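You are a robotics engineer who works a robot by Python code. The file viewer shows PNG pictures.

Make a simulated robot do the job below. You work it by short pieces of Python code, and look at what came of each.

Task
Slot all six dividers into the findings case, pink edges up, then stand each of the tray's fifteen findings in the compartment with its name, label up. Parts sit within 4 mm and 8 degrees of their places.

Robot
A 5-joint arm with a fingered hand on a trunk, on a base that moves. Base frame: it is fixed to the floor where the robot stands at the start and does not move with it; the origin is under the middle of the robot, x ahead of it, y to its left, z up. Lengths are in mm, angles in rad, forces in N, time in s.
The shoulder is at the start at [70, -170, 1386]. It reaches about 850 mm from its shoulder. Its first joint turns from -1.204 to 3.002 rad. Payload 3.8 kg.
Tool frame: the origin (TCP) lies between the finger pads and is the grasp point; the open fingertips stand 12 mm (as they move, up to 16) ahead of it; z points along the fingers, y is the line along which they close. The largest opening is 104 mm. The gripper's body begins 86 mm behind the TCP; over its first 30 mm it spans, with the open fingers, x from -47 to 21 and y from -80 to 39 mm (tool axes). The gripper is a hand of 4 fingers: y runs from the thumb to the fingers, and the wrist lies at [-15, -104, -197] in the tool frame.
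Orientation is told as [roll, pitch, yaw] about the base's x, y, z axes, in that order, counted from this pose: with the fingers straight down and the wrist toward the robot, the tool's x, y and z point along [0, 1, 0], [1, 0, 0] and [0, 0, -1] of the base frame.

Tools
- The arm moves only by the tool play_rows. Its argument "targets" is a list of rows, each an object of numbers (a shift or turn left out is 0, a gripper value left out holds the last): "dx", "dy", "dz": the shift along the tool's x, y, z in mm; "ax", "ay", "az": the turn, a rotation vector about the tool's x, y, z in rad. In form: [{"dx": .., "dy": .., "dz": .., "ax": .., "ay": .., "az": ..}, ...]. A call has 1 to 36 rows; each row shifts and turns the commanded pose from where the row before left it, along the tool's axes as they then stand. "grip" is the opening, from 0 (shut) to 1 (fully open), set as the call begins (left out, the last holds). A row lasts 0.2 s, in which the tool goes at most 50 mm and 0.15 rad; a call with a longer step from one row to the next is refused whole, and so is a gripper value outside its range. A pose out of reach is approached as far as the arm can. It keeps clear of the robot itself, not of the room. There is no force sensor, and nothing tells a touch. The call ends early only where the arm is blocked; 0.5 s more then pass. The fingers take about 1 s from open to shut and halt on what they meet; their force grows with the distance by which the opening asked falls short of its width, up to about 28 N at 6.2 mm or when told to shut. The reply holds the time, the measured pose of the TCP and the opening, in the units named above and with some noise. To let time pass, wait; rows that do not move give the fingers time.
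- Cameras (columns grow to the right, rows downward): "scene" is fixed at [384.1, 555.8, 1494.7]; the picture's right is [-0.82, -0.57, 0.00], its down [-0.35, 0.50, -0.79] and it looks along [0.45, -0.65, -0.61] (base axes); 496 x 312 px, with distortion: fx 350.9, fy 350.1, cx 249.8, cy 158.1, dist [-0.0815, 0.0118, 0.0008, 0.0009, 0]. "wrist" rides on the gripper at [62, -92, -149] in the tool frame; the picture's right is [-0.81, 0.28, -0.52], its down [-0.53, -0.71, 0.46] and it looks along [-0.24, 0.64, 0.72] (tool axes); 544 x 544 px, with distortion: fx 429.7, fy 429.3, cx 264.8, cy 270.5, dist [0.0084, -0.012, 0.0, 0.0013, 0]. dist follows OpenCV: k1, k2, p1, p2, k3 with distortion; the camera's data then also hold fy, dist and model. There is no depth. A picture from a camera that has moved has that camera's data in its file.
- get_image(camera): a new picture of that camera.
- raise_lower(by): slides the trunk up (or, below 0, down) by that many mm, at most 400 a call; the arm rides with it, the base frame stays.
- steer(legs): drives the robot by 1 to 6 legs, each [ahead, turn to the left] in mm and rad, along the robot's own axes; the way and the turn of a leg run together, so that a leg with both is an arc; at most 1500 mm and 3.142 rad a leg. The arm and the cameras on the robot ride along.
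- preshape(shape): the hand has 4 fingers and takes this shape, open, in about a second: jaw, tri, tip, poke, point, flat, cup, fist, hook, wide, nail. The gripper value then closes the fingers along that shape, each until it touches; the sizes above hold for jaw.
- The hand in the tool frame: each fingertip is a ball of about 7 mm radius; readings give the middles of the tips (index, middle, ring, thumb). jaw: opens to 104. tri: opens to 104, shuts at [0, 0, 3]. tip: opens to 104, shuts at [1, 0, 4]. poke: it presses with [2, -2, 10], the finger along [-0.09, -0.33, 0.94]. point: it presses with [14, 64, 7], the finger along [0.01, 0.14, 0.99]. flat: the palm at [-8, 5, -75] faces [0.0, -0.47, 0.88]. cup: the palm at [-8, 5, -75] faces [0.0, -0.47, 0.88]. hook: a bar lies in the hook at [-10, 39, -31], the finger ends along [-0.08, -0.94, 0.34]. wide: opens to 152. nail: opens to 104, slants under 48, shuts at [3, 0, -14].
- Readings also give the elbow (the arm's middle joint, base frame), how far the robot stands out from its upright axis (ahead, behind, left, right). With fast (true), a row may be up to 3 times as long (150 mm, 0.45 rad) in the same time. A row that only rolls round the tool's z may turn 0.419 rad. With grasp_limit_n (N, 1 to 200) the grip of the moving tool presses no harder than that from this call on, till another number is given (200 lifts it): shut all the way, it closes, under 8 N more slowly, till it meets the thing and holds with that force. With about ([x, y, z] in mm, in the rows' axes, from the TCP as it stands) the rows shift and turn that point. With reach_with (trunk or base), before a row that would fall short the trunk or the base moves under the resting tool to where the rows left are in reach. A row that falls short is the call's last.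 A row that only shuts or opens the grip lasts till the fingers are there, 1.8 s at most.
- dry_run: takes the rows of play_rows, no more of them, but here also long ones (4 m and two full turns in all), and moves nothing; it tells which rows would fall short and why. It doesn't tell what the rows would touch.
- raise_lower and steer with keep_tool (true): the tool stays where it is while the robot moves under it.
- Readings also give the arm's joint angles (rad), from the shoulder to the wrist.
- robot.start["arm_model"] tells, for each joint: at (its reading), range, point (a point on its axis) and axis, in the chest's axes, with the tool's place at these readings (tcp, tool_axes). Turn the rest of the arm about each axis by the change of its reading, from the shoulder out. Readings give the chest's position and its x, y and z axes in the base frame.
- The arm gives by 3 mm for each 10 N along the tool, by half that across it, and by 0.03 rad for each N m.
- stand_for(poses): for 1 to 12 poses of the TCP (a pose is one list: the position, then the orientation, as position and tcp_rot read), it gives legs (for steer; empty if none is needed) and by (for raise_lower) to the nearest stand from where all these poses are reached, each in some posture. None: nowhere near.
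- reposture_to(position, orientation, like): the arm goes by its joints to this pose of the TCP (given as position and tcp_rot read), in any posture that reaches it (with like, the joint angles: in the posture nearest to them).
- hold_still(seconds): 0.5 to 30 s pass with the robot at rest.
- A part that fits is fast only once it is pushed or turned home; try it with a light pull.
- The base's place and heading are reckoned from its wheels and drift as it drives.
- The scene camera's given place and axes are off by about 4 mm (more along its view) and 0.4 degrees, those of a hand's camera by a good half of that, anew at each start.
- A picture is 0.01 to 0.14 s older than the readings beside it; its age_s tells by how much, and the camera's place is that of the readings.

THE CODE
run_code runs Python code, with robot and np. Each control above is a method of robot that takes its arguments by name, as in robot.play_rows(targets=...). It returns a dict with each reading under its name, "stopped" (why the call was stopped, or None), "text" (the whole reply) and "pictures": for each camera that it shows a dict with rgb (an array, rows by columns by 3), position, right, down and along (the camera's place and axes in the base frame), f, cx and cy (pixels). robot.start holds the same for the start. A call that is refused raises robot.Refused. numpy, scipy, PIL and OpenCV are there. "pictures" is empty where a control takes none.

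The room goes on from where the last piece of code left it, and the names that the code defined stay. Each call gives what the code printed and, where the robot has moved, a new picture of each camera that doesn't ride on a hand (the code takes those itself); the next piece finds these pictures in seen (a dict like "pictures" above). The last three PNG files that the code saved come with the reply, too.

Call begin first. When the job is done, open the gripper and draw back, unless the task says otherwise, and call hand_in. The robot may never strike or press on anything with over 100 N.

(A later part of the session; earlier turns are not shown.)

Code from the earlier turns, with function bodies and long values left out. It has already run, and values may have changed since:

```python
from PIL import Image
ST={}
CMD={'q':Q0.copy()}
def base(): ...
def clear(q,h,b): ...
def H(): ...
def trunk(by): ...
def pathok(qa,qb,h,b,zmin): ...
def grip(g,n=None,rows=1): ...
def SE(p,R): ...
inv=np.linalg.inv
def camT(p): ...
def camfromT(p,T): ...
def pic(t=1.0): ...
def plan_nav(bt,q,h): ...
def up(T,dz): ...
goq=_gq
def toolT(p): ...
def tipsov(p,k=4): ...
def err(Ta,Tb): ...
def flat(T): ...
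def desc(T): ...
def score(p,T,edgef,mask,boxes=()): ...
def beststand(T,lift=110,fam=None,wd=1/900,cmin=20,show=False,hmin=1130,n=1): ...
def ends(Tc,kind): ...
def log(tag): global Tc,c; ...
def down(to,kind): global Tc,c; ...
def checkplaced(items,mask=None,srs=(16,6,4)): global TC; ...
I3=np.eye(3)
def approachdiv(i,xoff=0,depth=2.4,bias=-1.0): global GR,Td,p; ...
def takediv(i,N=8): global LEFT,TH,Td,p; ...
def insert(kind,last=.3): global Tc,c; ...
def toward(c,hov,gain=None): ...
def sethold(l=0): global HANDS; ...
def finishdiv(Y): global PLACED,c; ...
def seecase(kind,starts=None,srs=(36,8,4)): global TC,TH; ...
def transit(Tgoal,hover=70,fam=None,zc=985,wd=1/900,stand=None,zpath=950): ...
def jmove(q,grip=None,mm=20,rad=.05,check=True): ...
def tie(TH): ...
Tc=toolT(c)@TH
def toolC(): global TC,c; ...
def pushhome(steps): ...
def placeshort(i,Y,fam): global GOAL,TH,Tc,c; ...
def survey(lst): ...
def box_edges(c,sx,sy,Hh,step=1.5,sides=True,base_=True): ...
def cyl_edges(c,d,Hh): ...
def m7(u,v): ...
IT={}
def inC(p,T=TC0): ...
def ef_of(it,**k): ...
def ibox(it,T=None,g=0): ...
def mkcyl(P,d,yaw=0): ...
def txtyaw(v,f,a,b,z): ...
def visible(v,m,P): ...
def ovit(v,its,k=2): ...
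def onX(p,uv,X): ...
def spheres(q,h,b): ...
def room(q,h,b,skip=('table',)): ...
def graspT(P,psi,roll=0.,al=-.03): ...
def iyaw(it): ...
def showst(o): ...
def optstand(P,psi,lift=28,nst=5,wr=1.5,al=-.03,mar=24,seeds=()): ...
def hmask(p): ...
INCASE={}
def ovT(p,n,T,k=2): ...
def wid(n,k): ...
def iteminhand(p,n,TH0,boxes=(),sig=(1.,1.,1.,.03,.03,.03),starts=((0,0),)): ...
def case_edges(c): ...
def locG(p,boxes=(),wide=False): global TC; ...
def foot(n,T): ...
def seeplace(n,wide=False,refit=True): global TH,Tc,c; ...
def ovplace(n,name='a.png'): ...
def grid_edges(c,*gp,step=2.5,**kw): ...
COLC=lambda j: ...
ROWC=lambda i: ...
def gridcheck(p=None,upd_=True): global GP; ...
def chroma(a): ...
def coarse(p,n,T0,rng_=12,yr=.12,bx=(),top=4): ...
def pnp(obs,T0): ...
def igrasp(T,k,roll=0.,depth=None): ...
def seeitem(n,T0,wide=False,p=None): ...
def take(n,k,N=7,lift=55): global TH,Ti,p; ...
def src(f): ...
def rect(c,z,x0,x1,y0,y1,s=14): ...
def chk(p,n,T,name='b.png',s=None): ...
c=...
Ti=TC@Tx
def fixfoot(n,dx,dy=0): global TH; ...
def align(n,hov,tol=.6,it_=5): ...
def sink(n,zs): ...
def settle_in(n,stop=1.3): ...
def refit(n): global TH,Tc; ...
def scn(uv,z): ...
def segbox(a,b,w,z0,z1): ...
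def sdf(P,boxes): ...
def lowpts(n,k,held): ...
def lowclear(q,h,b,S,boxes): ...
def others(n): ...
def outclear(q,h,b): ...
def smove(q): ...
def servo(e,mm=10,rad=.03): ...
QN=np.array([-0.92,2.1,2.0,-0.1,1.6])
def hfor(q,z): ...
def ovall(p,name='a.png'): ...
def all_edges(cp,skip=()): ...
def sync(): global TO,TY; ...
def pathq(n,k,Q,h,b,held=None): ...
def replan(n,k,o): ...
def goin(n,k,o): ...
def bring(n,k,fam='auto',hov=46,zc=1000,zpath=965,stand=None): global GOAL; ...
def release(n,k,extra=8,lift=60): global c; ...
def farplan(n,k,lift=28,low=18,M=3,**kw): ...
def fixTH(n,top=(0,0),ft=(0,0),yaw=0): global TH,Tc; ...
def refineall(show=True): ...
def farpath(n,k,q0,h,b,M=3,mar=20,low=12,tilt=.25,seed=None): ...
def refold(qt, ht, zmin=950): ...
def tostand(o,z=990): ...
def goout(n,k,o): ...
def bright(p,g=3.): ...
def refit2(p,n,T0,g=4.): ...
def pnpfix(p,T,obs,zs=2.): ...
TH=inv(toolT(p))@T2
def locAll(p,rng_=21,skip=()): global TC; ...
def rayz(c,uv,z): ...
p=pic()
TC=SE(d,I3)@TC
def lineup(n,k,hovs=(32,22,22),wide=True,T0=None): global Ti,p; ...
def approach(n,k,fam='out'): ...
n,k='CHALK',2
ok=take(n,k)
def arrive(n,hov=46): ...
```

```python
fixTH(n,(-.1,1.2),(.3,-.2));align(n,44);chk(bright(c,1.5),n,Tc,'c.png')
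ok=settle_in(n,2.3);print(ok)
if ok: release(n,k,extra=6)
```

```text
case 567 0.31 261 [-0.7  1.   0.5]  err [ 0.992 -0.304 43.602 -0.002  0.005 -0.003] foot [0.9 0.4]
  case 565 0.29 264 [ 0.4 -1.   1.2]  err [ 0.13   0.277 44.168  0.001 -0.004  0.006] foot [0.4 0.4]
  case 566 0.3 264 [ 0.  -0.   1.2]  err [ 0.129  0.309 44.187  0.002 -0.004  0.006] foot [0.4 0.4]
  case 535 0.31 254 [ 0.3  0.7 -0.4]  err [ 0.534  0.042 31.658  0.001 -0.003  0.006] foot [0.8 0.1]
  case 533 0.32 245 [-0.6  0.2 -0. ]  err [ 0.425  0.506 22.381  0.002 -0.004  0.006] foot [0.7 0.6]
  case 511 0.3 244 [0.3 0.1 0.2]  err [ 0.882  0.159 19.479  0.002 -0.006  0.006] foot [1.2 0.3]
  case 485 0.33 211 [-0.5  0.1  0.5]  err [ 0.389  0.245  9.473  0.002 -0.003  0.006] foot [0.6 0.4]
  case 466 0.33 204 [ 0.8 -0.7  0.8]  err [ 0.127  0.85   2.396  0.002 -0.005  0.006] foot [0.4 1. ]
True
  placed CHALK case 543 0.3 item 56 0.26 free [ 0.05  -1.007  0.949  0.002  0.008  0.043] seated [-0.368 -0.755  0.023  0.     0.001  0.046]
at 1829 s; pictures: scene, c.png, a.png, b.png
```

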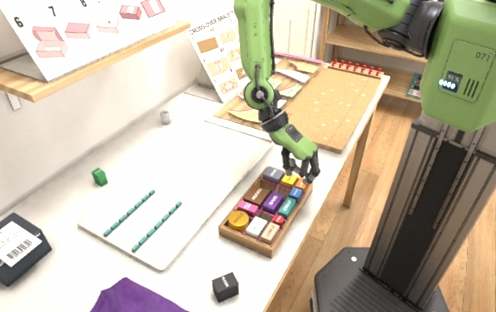

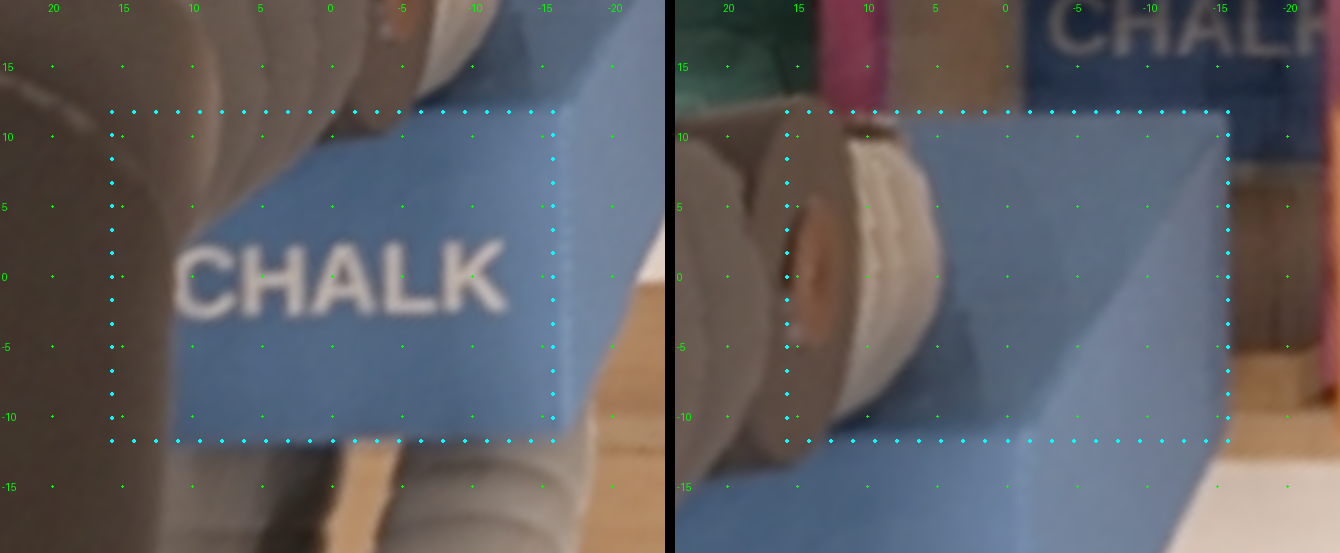

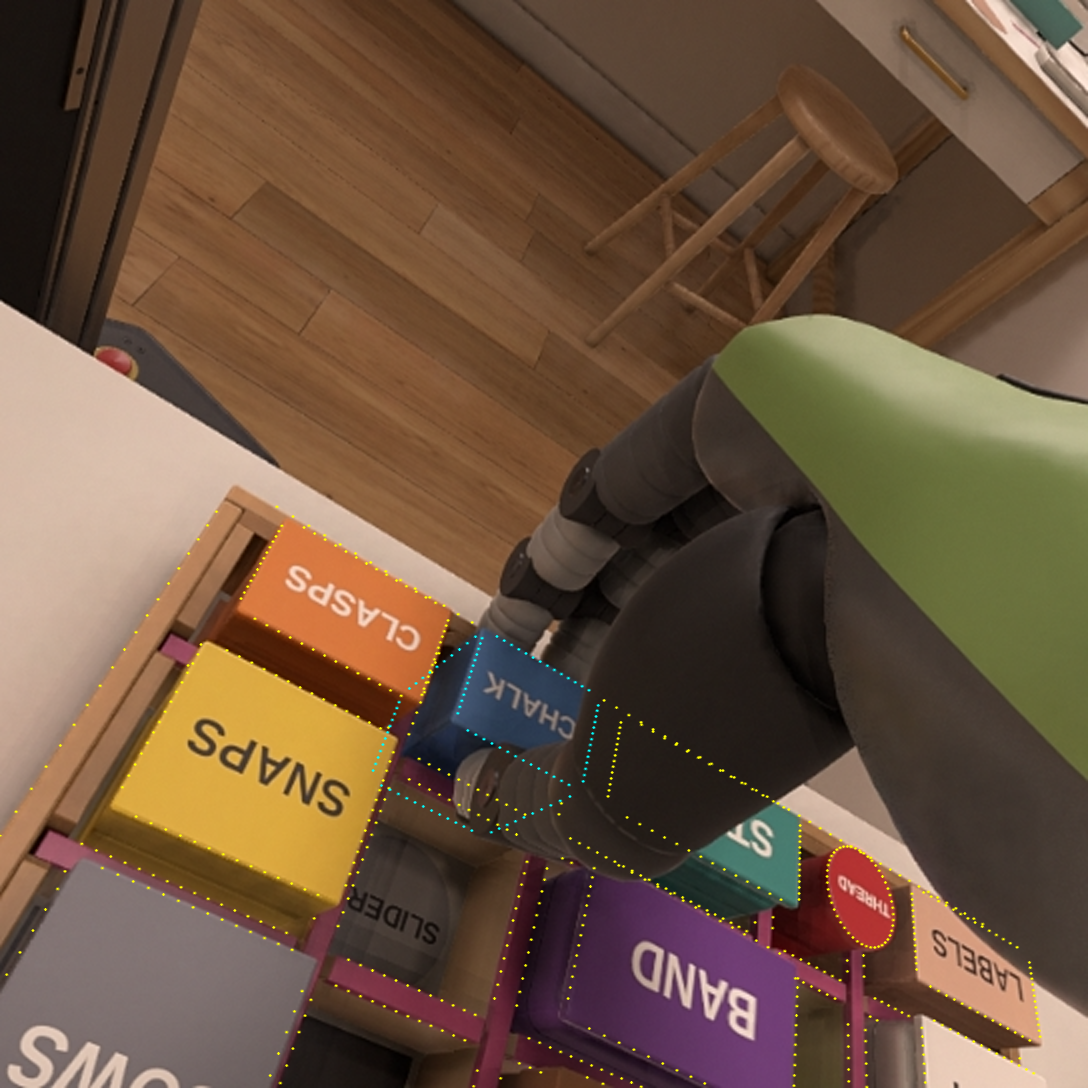

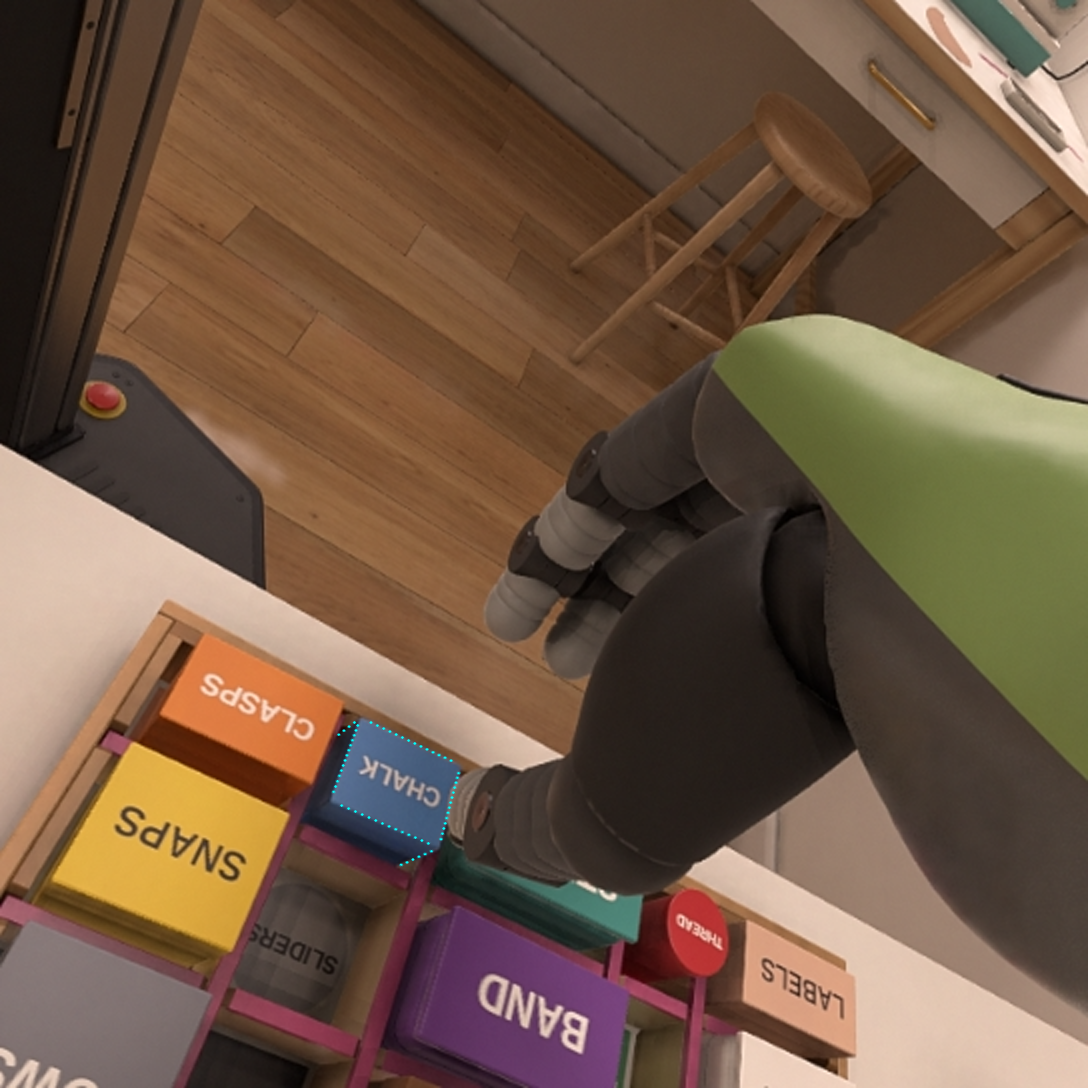

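```python
refineall(False)
n,k='PLUSH',2
approach(n,k);chk(bright(p,4),n,Ti,'b.png')
```

```text
stand [204.652  -1.841   1.049] [  -0.892    2.279    2.217   -0.643    2.28  1188.766] (450, -300, 0) [  0.23  79.66 321.65]
room [254, 260, 280]
nav [[0.0, 0.59], [416.18, 0.0], [0.0, -0.86], [-80.0, 0.0]] err [ 4.248 -2.159  0.005]
  locAll [61, 40, 36, 34, 21] 79 0.1 shift [ 1.4 -1.1 -0.7] yaw -0.0108 vs TC0 [28.5 -5.2]
  see PLUSH 1.01 81 0.06 60 shift [-0.1 -0.  -0.8] yaw -0.007
  see PLUSH 1.07 80 0.07 61 shift [ 0.2 -0.1 -0.5] yaw 0.003
  see PLUSH 1.04 77 0.07 60 shift [-1.4 -0.4 -0.8] yaw -0.001
  left [ -0.052  -0.369 -21.449   0.001  -0.002   0.004]
at 1854 s; pictures: scene, a.png, b.png
```

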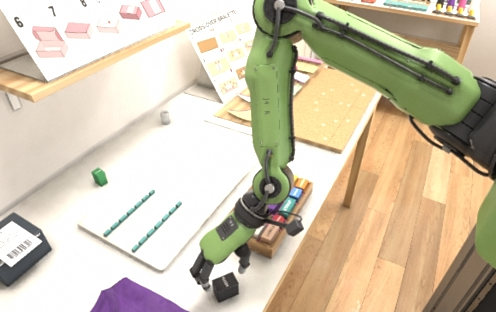

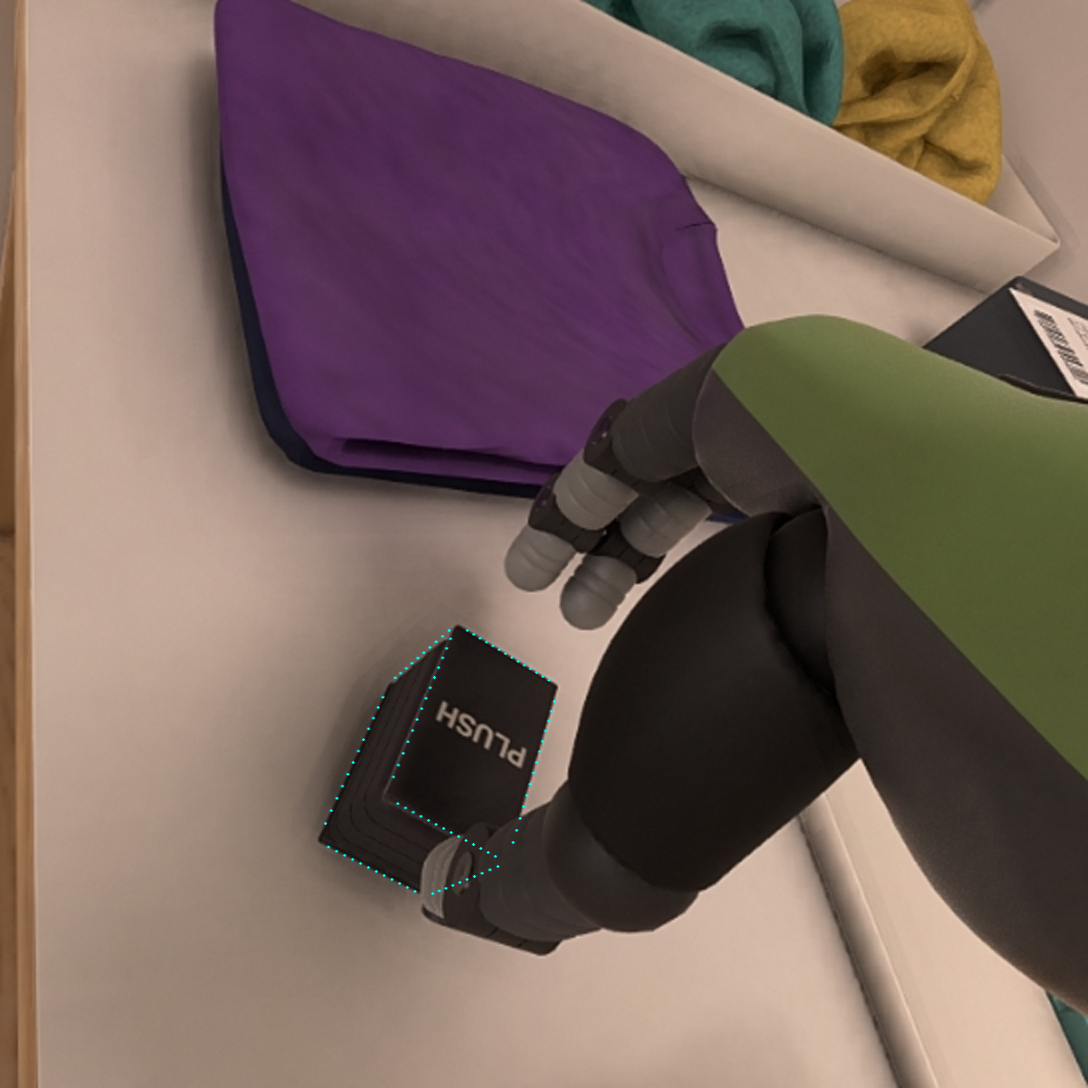

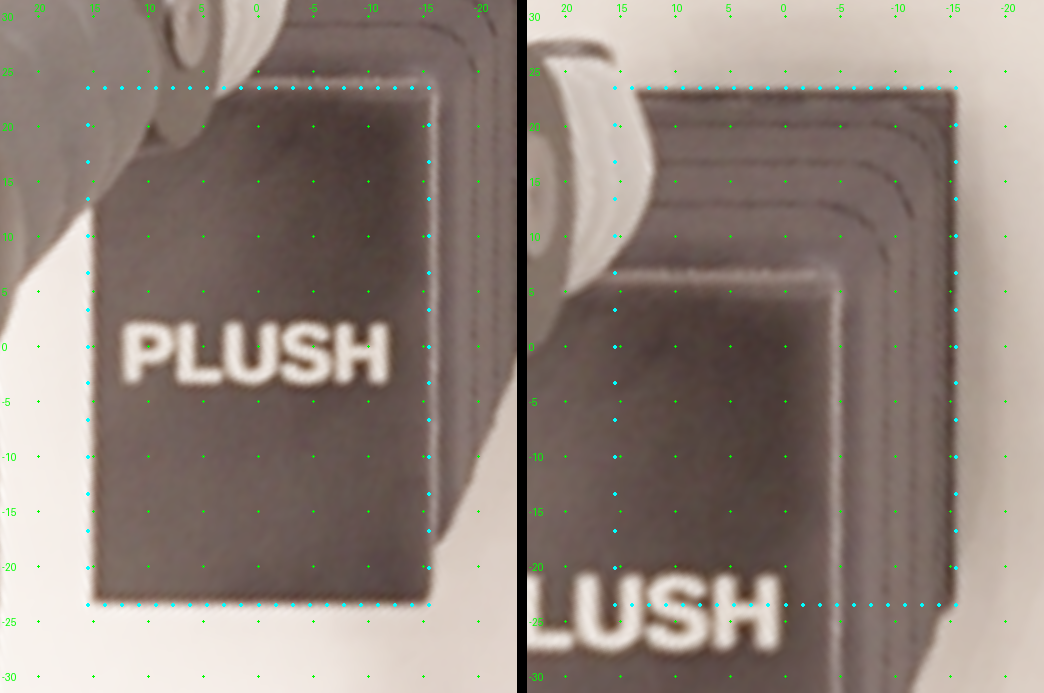

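```python
ok=take(n,k);print(ok)
chk(bright(p,4),n,toolT(p)@TH,'c.png')
if ok: bring(n,k);chk(bright(c,4),n,Tc,'b.png')
```

```text
see PLUSH 1.0 56 0.15 35 shift [2.5 0.9 0.5] yaw -0.004
  tips [[-38.9, -7.6, -3.1], [-39.1, 10.2, -2.5], [36.1, 0.1, -3.7]]
  held 42.7 47 0.1 34 tilt [-0.008  0.028] tips [[-28.7, -8.8, -3.1], [-28.1, 8.2, -2.7], [30.4, -0.5, -3.0]]
True
stand [ 387.953 -386.956    1.354] [  -0.944    2.359    1.726    0.829    0.743 1184.301] (400, -300, 105) [  0.2   86.17 131.62]
nav [[0.0, 0.95], [-425.17, 0.0], [0.0, -0.65]] err [-3.353  5.056  0.002]
  locAll [342, 342, 190, 172, 157] 528 0.22 shift [ 2.3  0.8 -0.4] yaw 0.0083 vs TC0 [30.9 -4.4]
  case 482 0.19 331 [-0.1 -0.  -0.4]  err [-2.747 -1.713 59.238 -0.009  0.005  0.   ] foot [3.  2.1]
  case 463 0.23 297 [-1.4 -0.8  0.4]  err [-0.663 -0.093 45.619  0.002  0.001  0.   ] foot [0.7 0. ]
  case 467 0.23 299 [2.2 0.5 0.8]  err [-0.237 -0.046 46.065 -0.006 -0.001  0.   ] foot [0.2 0.3]
  aligned True opening 43.0
  refit would give [ 0.049  0.387 -0.111 -0.003 -0.004 -0.009] 27
at 1882 s; pictures: scene, c.png, a.png, b.png
```

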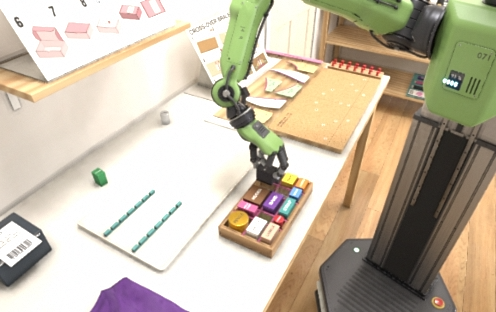

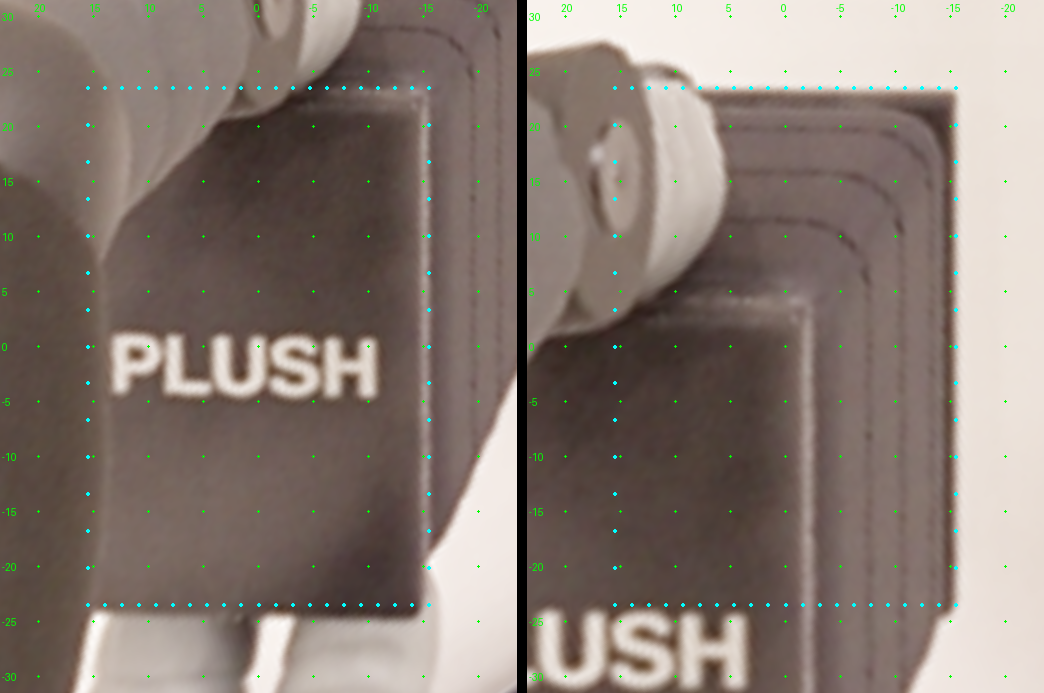

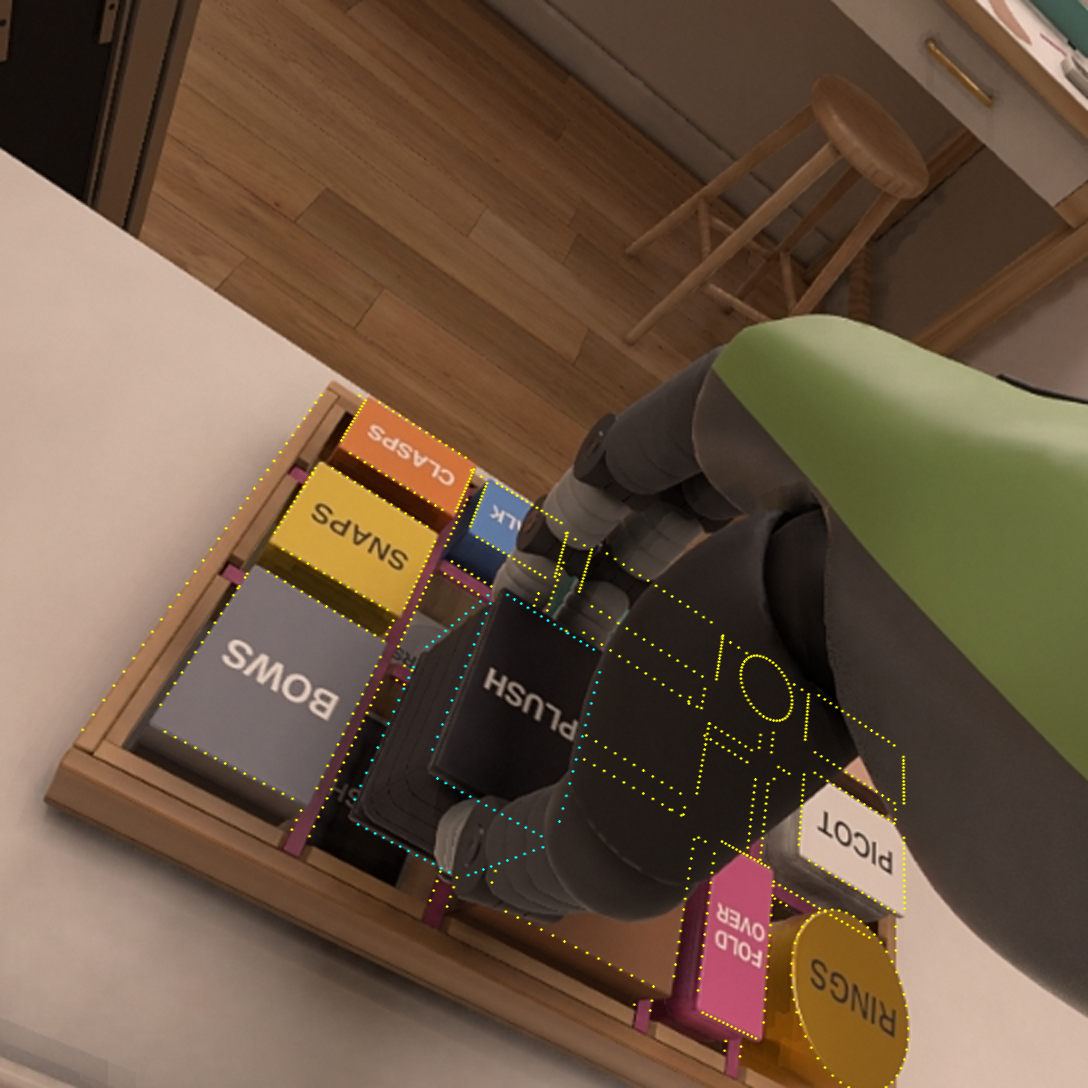

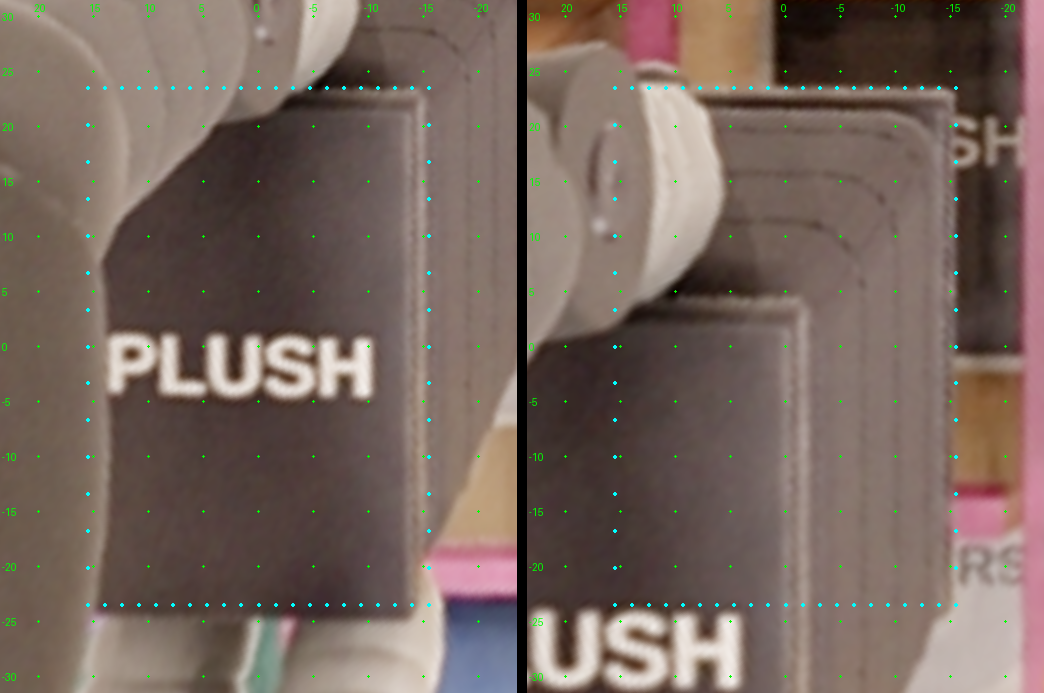

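```python
TH=TH@SE([0,0,1],I3);fixTH(n,(-.6,1.),(.35,0),-.008);align(n,44);chk(bright(c,4),n,Tc,'c.png')
ok=settle_in(n,2.0);print(ok)
if ok: release(n,k,extra=6)
```

```text
case 459 0.21 302 [-1.1 -1.   0.6]  err [-0.239  0.074 44.114  0.003 -0.002 -0.002] foot [0.2 0.2]
  case 460 0.2 301 [0.  0.  0.6]  err [-0.233  0.09  44.167  0.003 -0.002 -0.002] foot [0.2 0.3]
  case 416 0.22 272 [0.7 1.  0.1]  err [-0.369  0.426 31.265  0.002 -0.002 -0.002] foot [0.3 0.5]
  case 411 0.23 266 [0.1 0.2 0.3]  err [ 0.062 -0.068 22.885  0.003 -0.004 -0.002] foot [0.3 0.1]
  case 398 0.23 260 [ 0.4 -1.2  0.7]  err [-0.203  0.386 18.802  0.003 -0.004 -0.002] foot [0.1 0.6]
  case 377 0.21 252 [-1.5  1.6  0.2]  err [-0.722  0.453  9.693  0.003 -0.    -0.002] foot [0.8 0.6]
  case 359 0.24 227 [-0.8 -1.3  0.5]  err [-0.445  0.594  2.129  0.002 -0.    -0.001] foot [0.4 0.7]
True
  placed PLUSH case 537 0.22 item 56 0.34 free [1.201 1.697 0.988 0.001 0.013 0.002] seated [ 0.889  1.948  0.028 -0.     0.001 -0.002]
at 1899 s; pictures: scene, c.png, a.png, b.png
```

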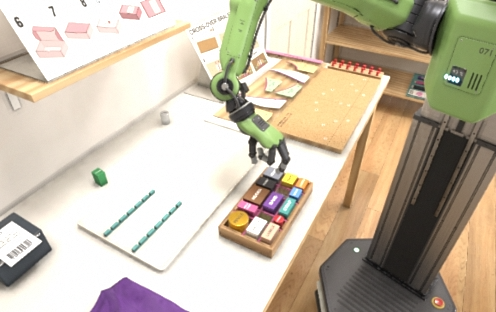

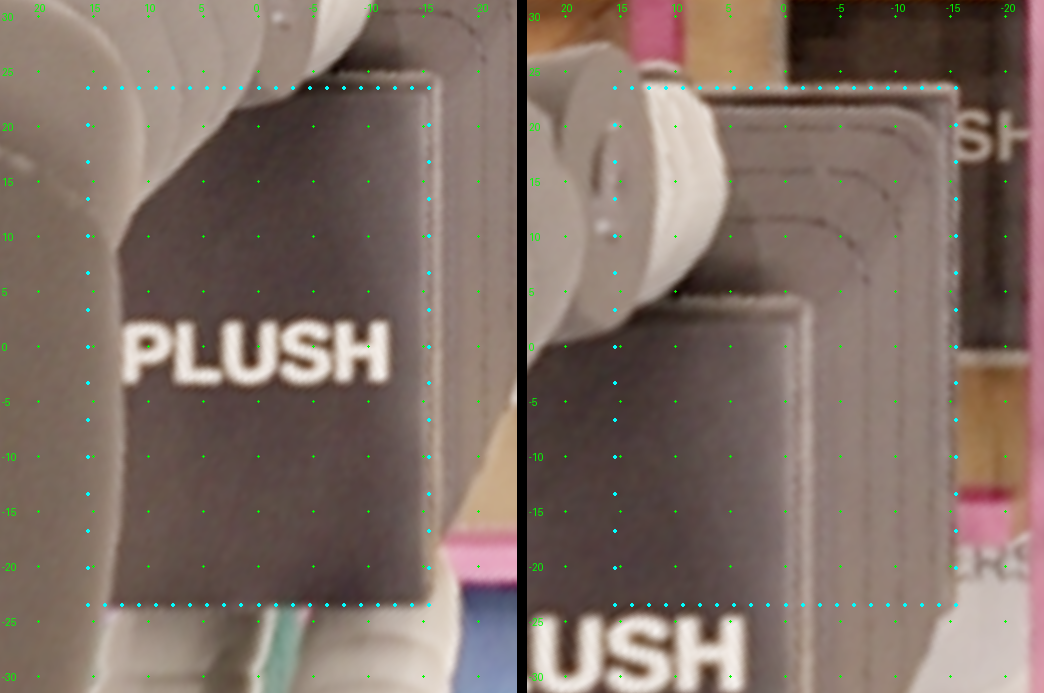

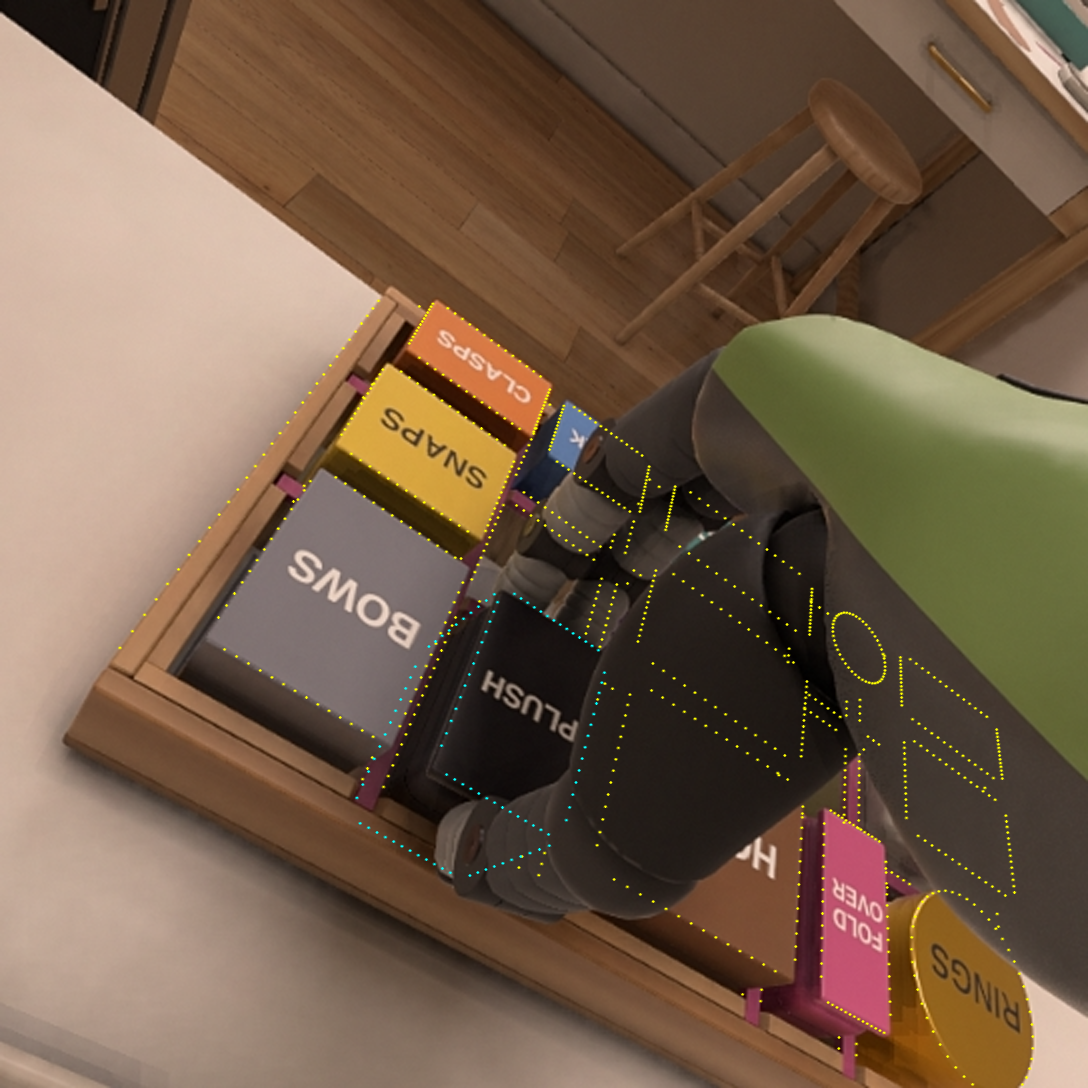

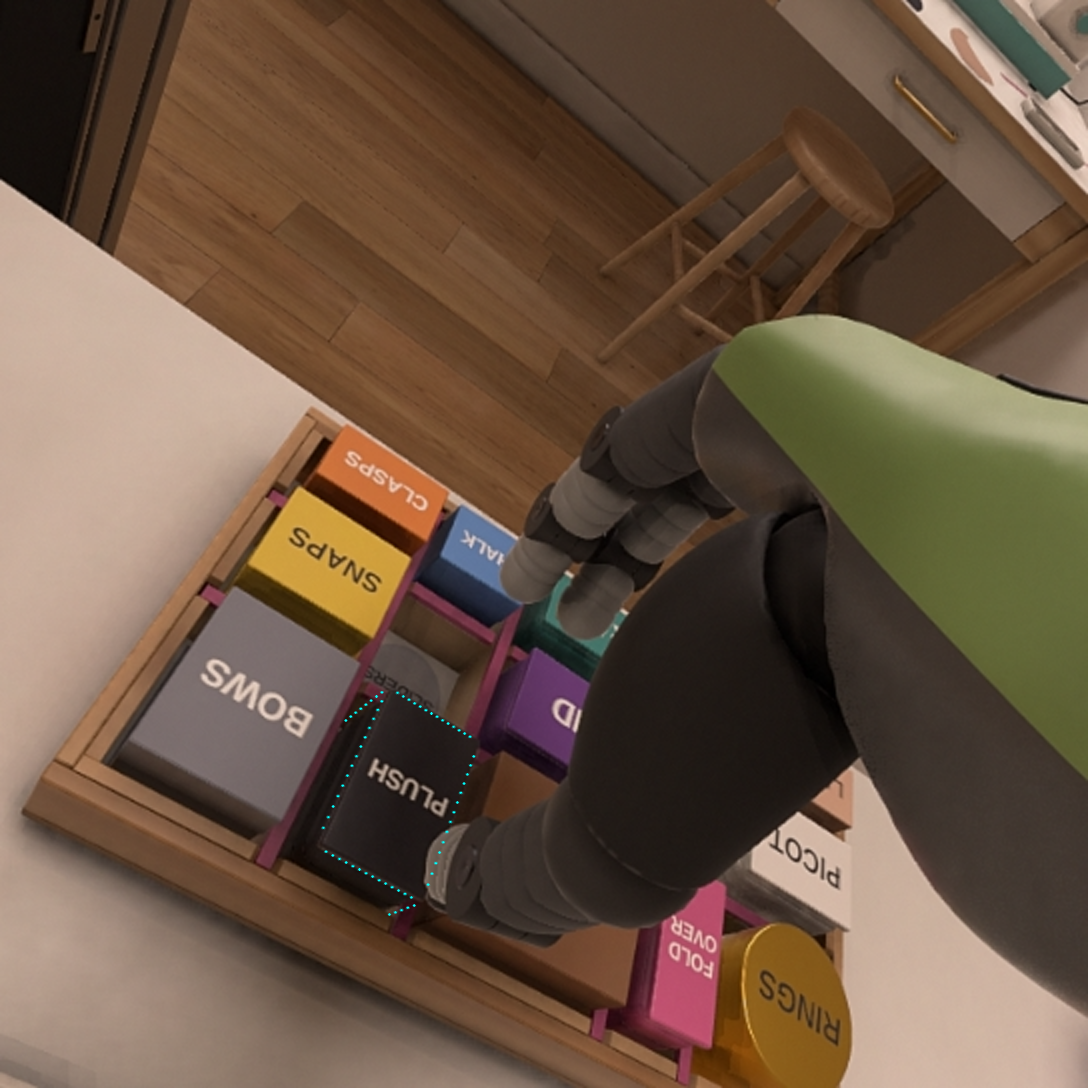

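```python
refineall()
n,k='NEEDLES',2
FO=farplan(n,k,nst=2,lift=30,low=18)
```

```text
CLASPS 8 155 0.25 [-0.47  1.56  0.74 -0.    0.    0.03]
BOWS 8 171 0.11 [-0.53  0.31  0.87 -0.    0.   -0.  ]
RINGS 8 189 0.3 [-0.86  0.1   0.59  0.   -0.    0.  ]
BAND 8 283 0.31 [ 1.76 -0.5   0.83  0.   -0.   -0.02]
SNAPS 8 228 0.2 [-0.21  0.18  0.88 -0.    0.    0.02]
LABELS 8 261 0.24 [-0.02 -1.15  0.77  0.   -0.   -0.  ]
PICOT 7 284 0.12 [-1.12 -0.66  0.52 -0.   -0.    0.  ]
STRAP 6 179 0.31 [-1.06 -0.11  0.45 -0.   -0.    0.01]
HOOKS 5 103 0.19 [-0.35  0.83  0.72  0.    0.    0.01]
FOLD 4 107 0.24 [-0.45 -0.19  0.72 -0.   -0.    0.02]
THREAD 3 92 0.24 [-1.43  0.52  0.28  0.    0.    0.  ]
CHALK 2 84 0.13 [-0.31 -0.76  0.16  0.    0.    0.04]
PLUSH 1 48 0.23 [ 0.99  1.91  0.26  0.    0.   -0.  ]
cost 0.0 roll -0.00 bc 70 cl 31 mg 0.47 sv 42 h 1330 b [ 438.89 -201.19    1.4 ] q [ 0.63  0.75  0.5  -0.92  1.07]
path cost 0.2 shelf 32 low 18 tilt 0.05 out 55 tcp [[471.0, 132.0, 62.0], [421.0, 180.0, 65.0], [370.0, 225.0, 76.0], [279.0, 293.0, 75.0]]
[[ 0.63  0.75  0.5  -0.92  1.07]
 [ 0.52  0.69  0.79 -1.07  1.06]
 [ 0.46  0.63  1.01 -1.14  0.96]
 [ 0.43  0.49  1.19 -1.15  0.83]]
at 1899 s; pictures: none, as the robot has not moved
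```

```python
DEPTH=.6
tostand(FO);grip((wid(n,k)+13)/102,rows=2)
p=pic();locAll(p,27);ovall(p)
```

```text
Traceback (most recent call last):
  File "code187", line 2, in <module>
    tostand(FO);grip((wid(n,k)+13)/102,rows=2)
    ~~~~~~~^^^^
  File "code153", line 14, in tostand
    else:raise RuntimeError('no travel pose')
         ^^^^^^^^^^^^^^^^^^^^^^^^^^^^^^^^^^^^
RuntimeError: no travel pose
at 1900 s; pictures: scene
```

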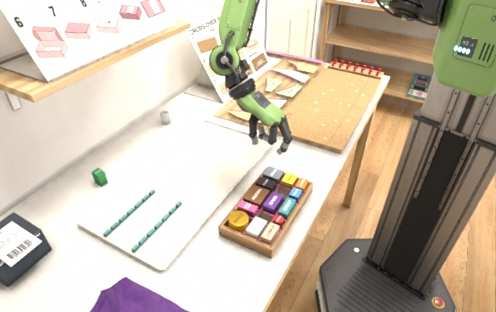

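```python
o=FO;qe=o['Q'][-1];z=990
print(base(),CMD['q'],H(),o['b'])
for qt in [CMD['q'],qe,(qe+QN)/2,QN,np.array([-.9,1.9,2.2,-.5,1.6]),np.array([-.3,.7,2.1,-1.8,1.7]),np.array([-.68,.7,2.23,-1.85,2.2])]:
    ht=min(1484,hfor(qt,z));hm=max(ht,H());h2=min(1484,max(ht,hfor(qe,z-20)))
    print(qt.round(2),round(ht),refold(qt,ht) is not None,np.round(pathok(CMD['q'],qt,1484,base(),0)),np.round(pathok(qt,qe,h2,o['b'],0)),{k_:round(v) for k_,v in clear(qt,ht,o['b']).items() if v<60},plan_nav(o['b'],qt,ht))
```

```text
[ 385.2   -381.6      1.356] [-0.96   2.312  1.711  0.831  0.681] 1317.9 [ 438.89  -201.187    1.403]
[-0.96  2.31  1.71  0.83  0.68] 1315 True [ 203. 1159.] [-68. 970.] {} [[0.0, -0.07480716992029945], [188.2325815877312, 0.0], [0.0, 0.12165834232764627]]
[ 0.43  0.49  1.19 -1.15  0.83] 1446 False [ -43. 1028.] [ 93. 990.] {} [[0.0, -0.07480716992029945], [188.2325815877312, 0.0], [0.0, 0.12165834232764627]]
[-0.25  1.3   1.6  -0.62  1.21] 1275 False [  -6. 1159.] [-60. 970.] {'shelf': 54, 'brk3': 52} [[0.0, -0.07480716992029945], [188.2325815877312, 0.0], [0.0, 0.12165834232764627]]
[-0.92  2.1   2.   -0.1   1.6 ] 1359 True [ 202. 1115.] [-51. 970.] {} [[0.0, -0.07480716992029945], [188.2325815877312, 0.0], [0.0, 0.12165834232764627]]
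[-0.9  1.9  2.2 -0.5  1.6] 1366 True [ 194. 1107.] [-25. 970.] {} [[0.0, -0.07480716992029945], [188.2325815877312, 0.0], [0.0, 0.12165834232764627]]
[-0.3  0.7  2.1 -1.8  1.7] 1432 True [ 132. 1042.] [ 94. 967.] {} [[0.0, -0.07480716992029945], [188.2325815877312, 0.0], [0.0, 0.12165834232764627]]
[-0.68  0.7   2.23 -1.85  2.2 ] 1468 True [ 184. 1006.] [ 80. 955.] {} [[0.0, -0.07480716992029945], [188.2325815877312, 0.0], [0.0, 0.12165834232764627]]
at 1900 s; pictures: none, as the robot has not moved
```

```python
QD=np.array([-.3,.7,2.1,-1.8,1.7])
rf=refold(QD,hfor(QD,990));print(rf)
for q in rf[0]:goq(q,rf[1],zmin=945,cmin=35)
trunk(hfor(QD,990)-H())
tostand(FO);grip((wid(n,k)+13)/102,rows=2)
p=pic();locAll(p,27);ovall(p)
```

```text
([array([-0.3,  0.7,  2.1, -1.8,  1.7])], np.float64(1432.2769117901369))
nav [[0.0, -0.08], [188.39, 0.0], [0.0, 0.13]] err [-0.29  -0.813 -0.001]
base err [-0.09  -2.313 -0.001] q [-0.007 -0.     0.008 -0.006 -0.005] h 2.2673423516507683
  locAll [0, 0, 0, 0, 0] 0 9 shift [-27.  26.   0.] yaw 0.0 vs TC0 [ 4.7 18.9]
  too few landmarks, kept
at 1921 s; pictures: scene, a.png
```

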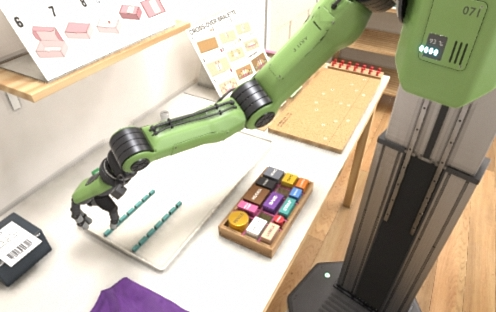

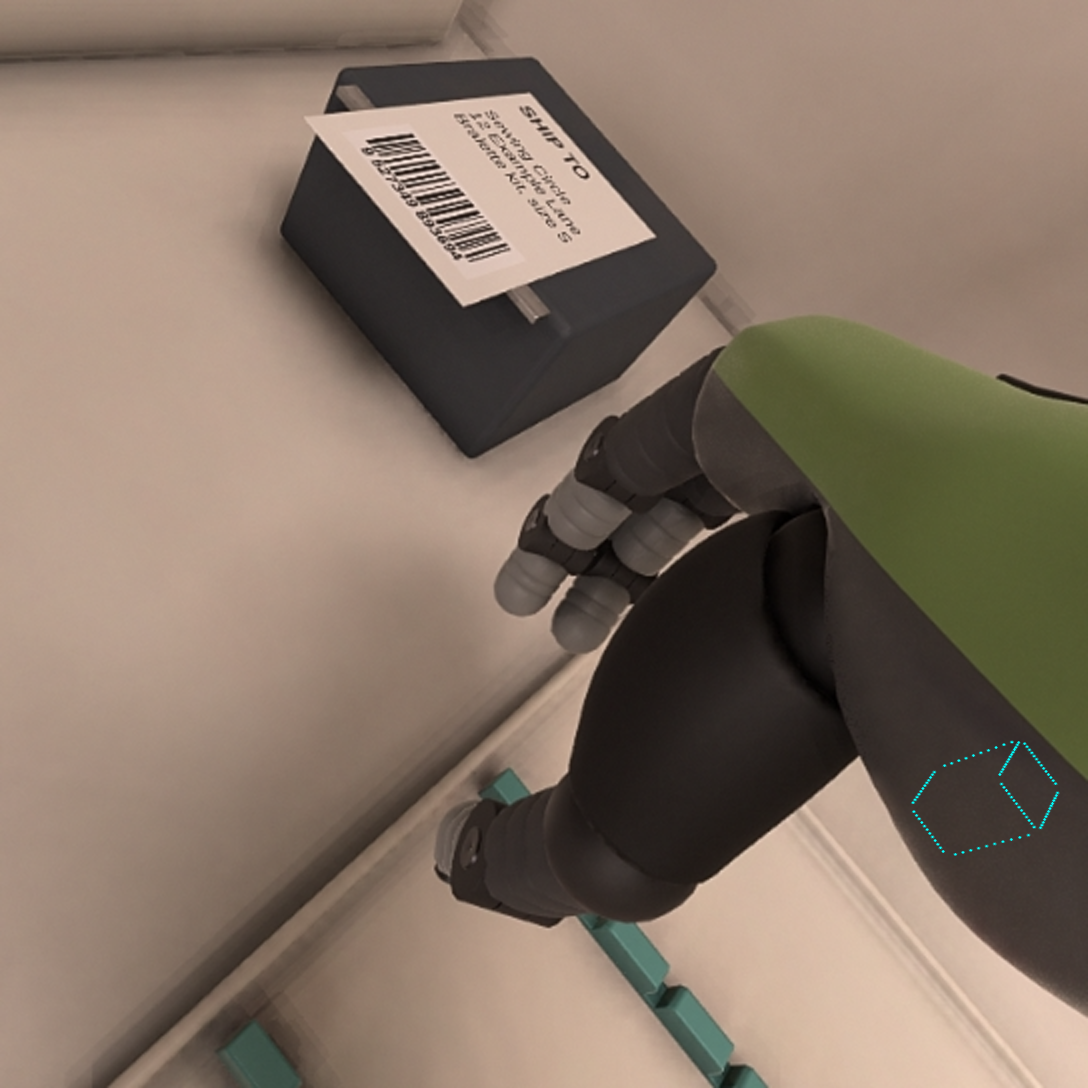

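```python
cc=camfromT(p,inv(TC)@camT(p));u=rayz(cc,np.array((238,1035))/2-.25,10);print(u,rayz(cc,np.array((500,778))/2-.25,10))
assert np.abs(u[:2]-[209,266]).max()<12
goin(n,k,FO);chk(bright(p,1.5),n,Ti,'b.png')
```

```text
[210.181 273.075  10.   ] [300.936 272.988  10.   ]
replan e 0.00 [   0.63    0.75    0.52   -0.93    1.07 1326.29] mg 0.48 cl 30 bc 70
path [30. 14.]
  see NEEDLES 1.14 81 0.23 49 shift [-3.   2.9  0.7] yaw -0.024
  see NEEDLES 1.1 73 0.14 49 shift [ 0.9 -0.4  0.3] yaw 0.008
  left [  0.174  -0.093 -20.528  -0.001   0.001   0.009]
at 1932 s; pictures: scene, a.png, b.png
```

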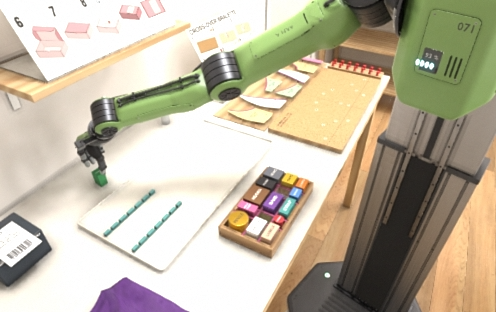

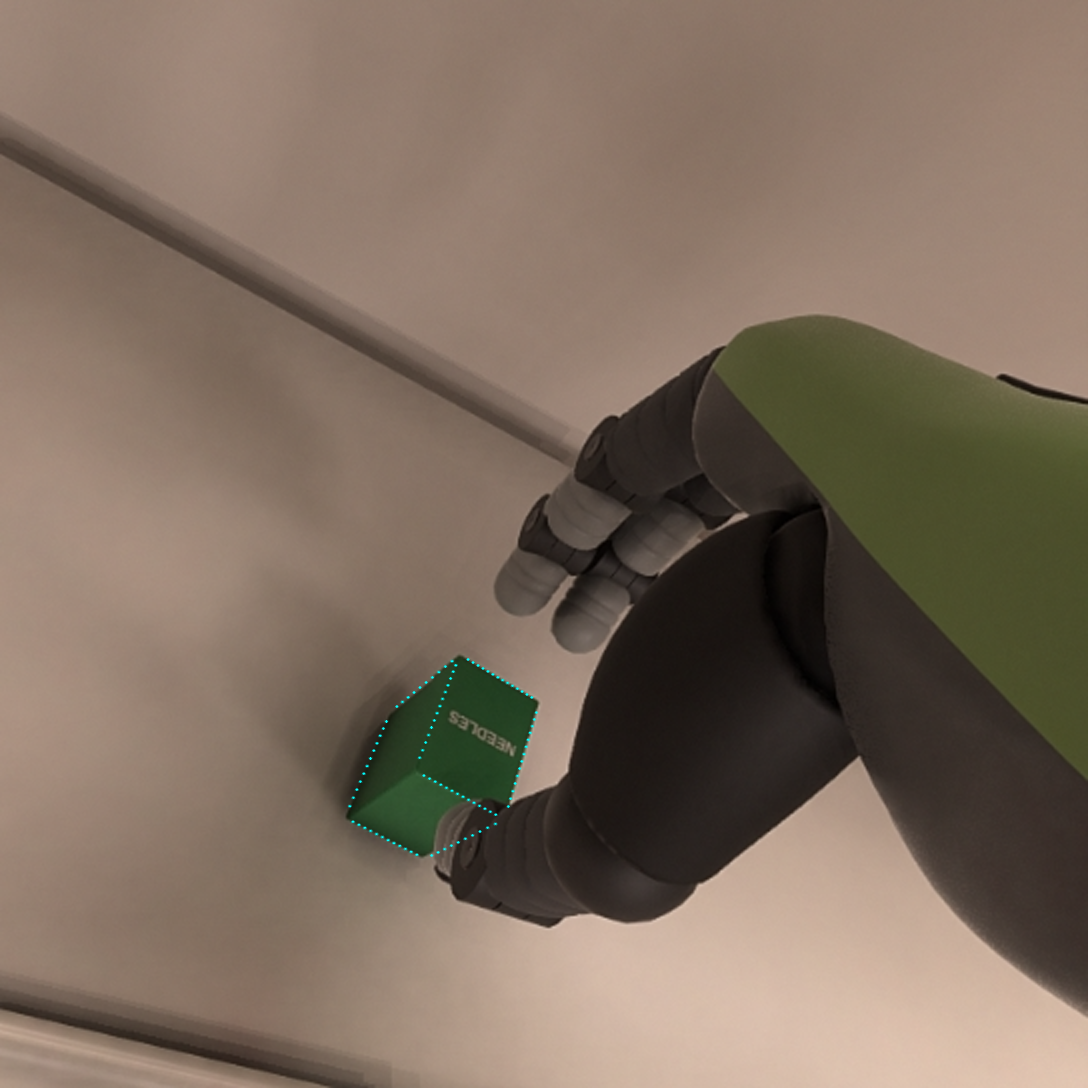

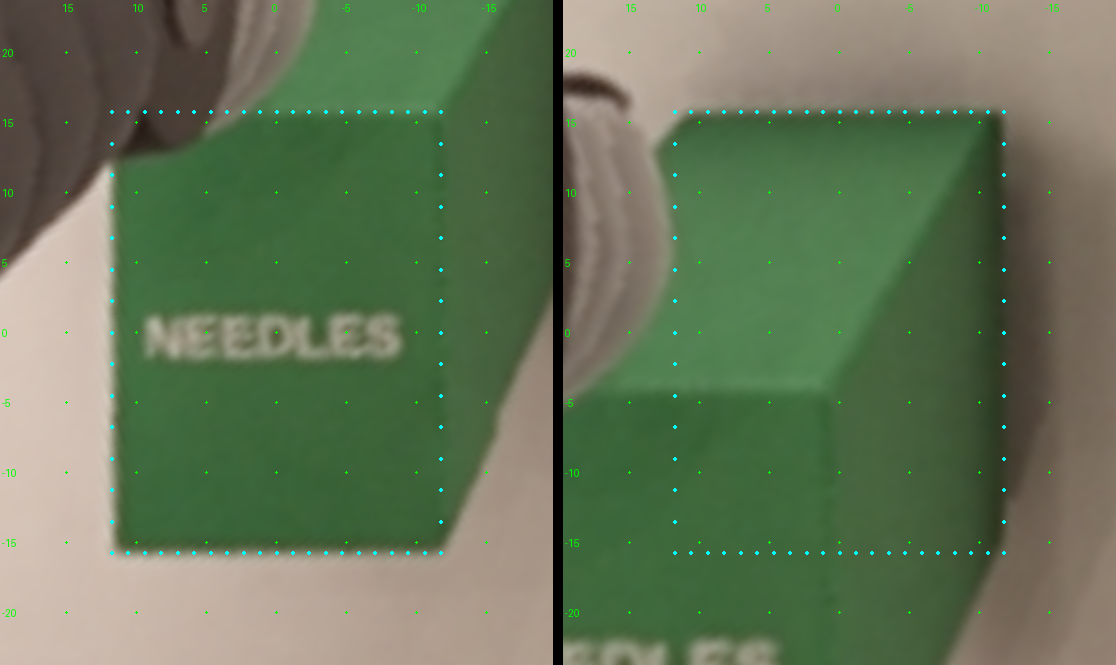

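```python
ok=take(n,k,lift=32);print(ok)
chk(bright(p,1.5),n,toolT(p)@TH,'a.png')
if ok: goout(n,k,FO);p=pic();chk(bright(p,1.5),n,toolT(p)@TH,'c.png')
```

```text
see NEEDLES 0.95 57 0.37 22 shift [0.3 1.1 1.4] yaw -0.013
  tips [[-29.0, -8.6, -4.0], [-29.1, 8.4, -2.6], [31.2, 0.5, -2.7]]
  held 26.5 50 0.15 33 tilt [0.019 0.008] tips [[-20.9, -8.4, -3.5], [-20.6, 9.5, -4.3], [20.8, 1.2, -4.0]]
True
out path [30.  7.]
path cost 0.2 shelf 31 low 16 tilt 0.04 out 55 tcp [[470.0, 136.0, 63.0], [421.0, 183.0, 63.0], [369.0, 242.0, 74.0], [281.0, 299.0, 74.0]]
[[ 0.63  0.75  0.55 -0.98  1.1 ]
 [ 0.59  0.68  0.73 -1.11  1.05]
 [ 0.55  0.6   0.92 -1.15  0.92]
 [ 0.47  0.48  1.17 -1.16  0.8 ]]
out path [30. 16.]
at 1944 s; pictures: scene, b.png, a.png, c.png
```

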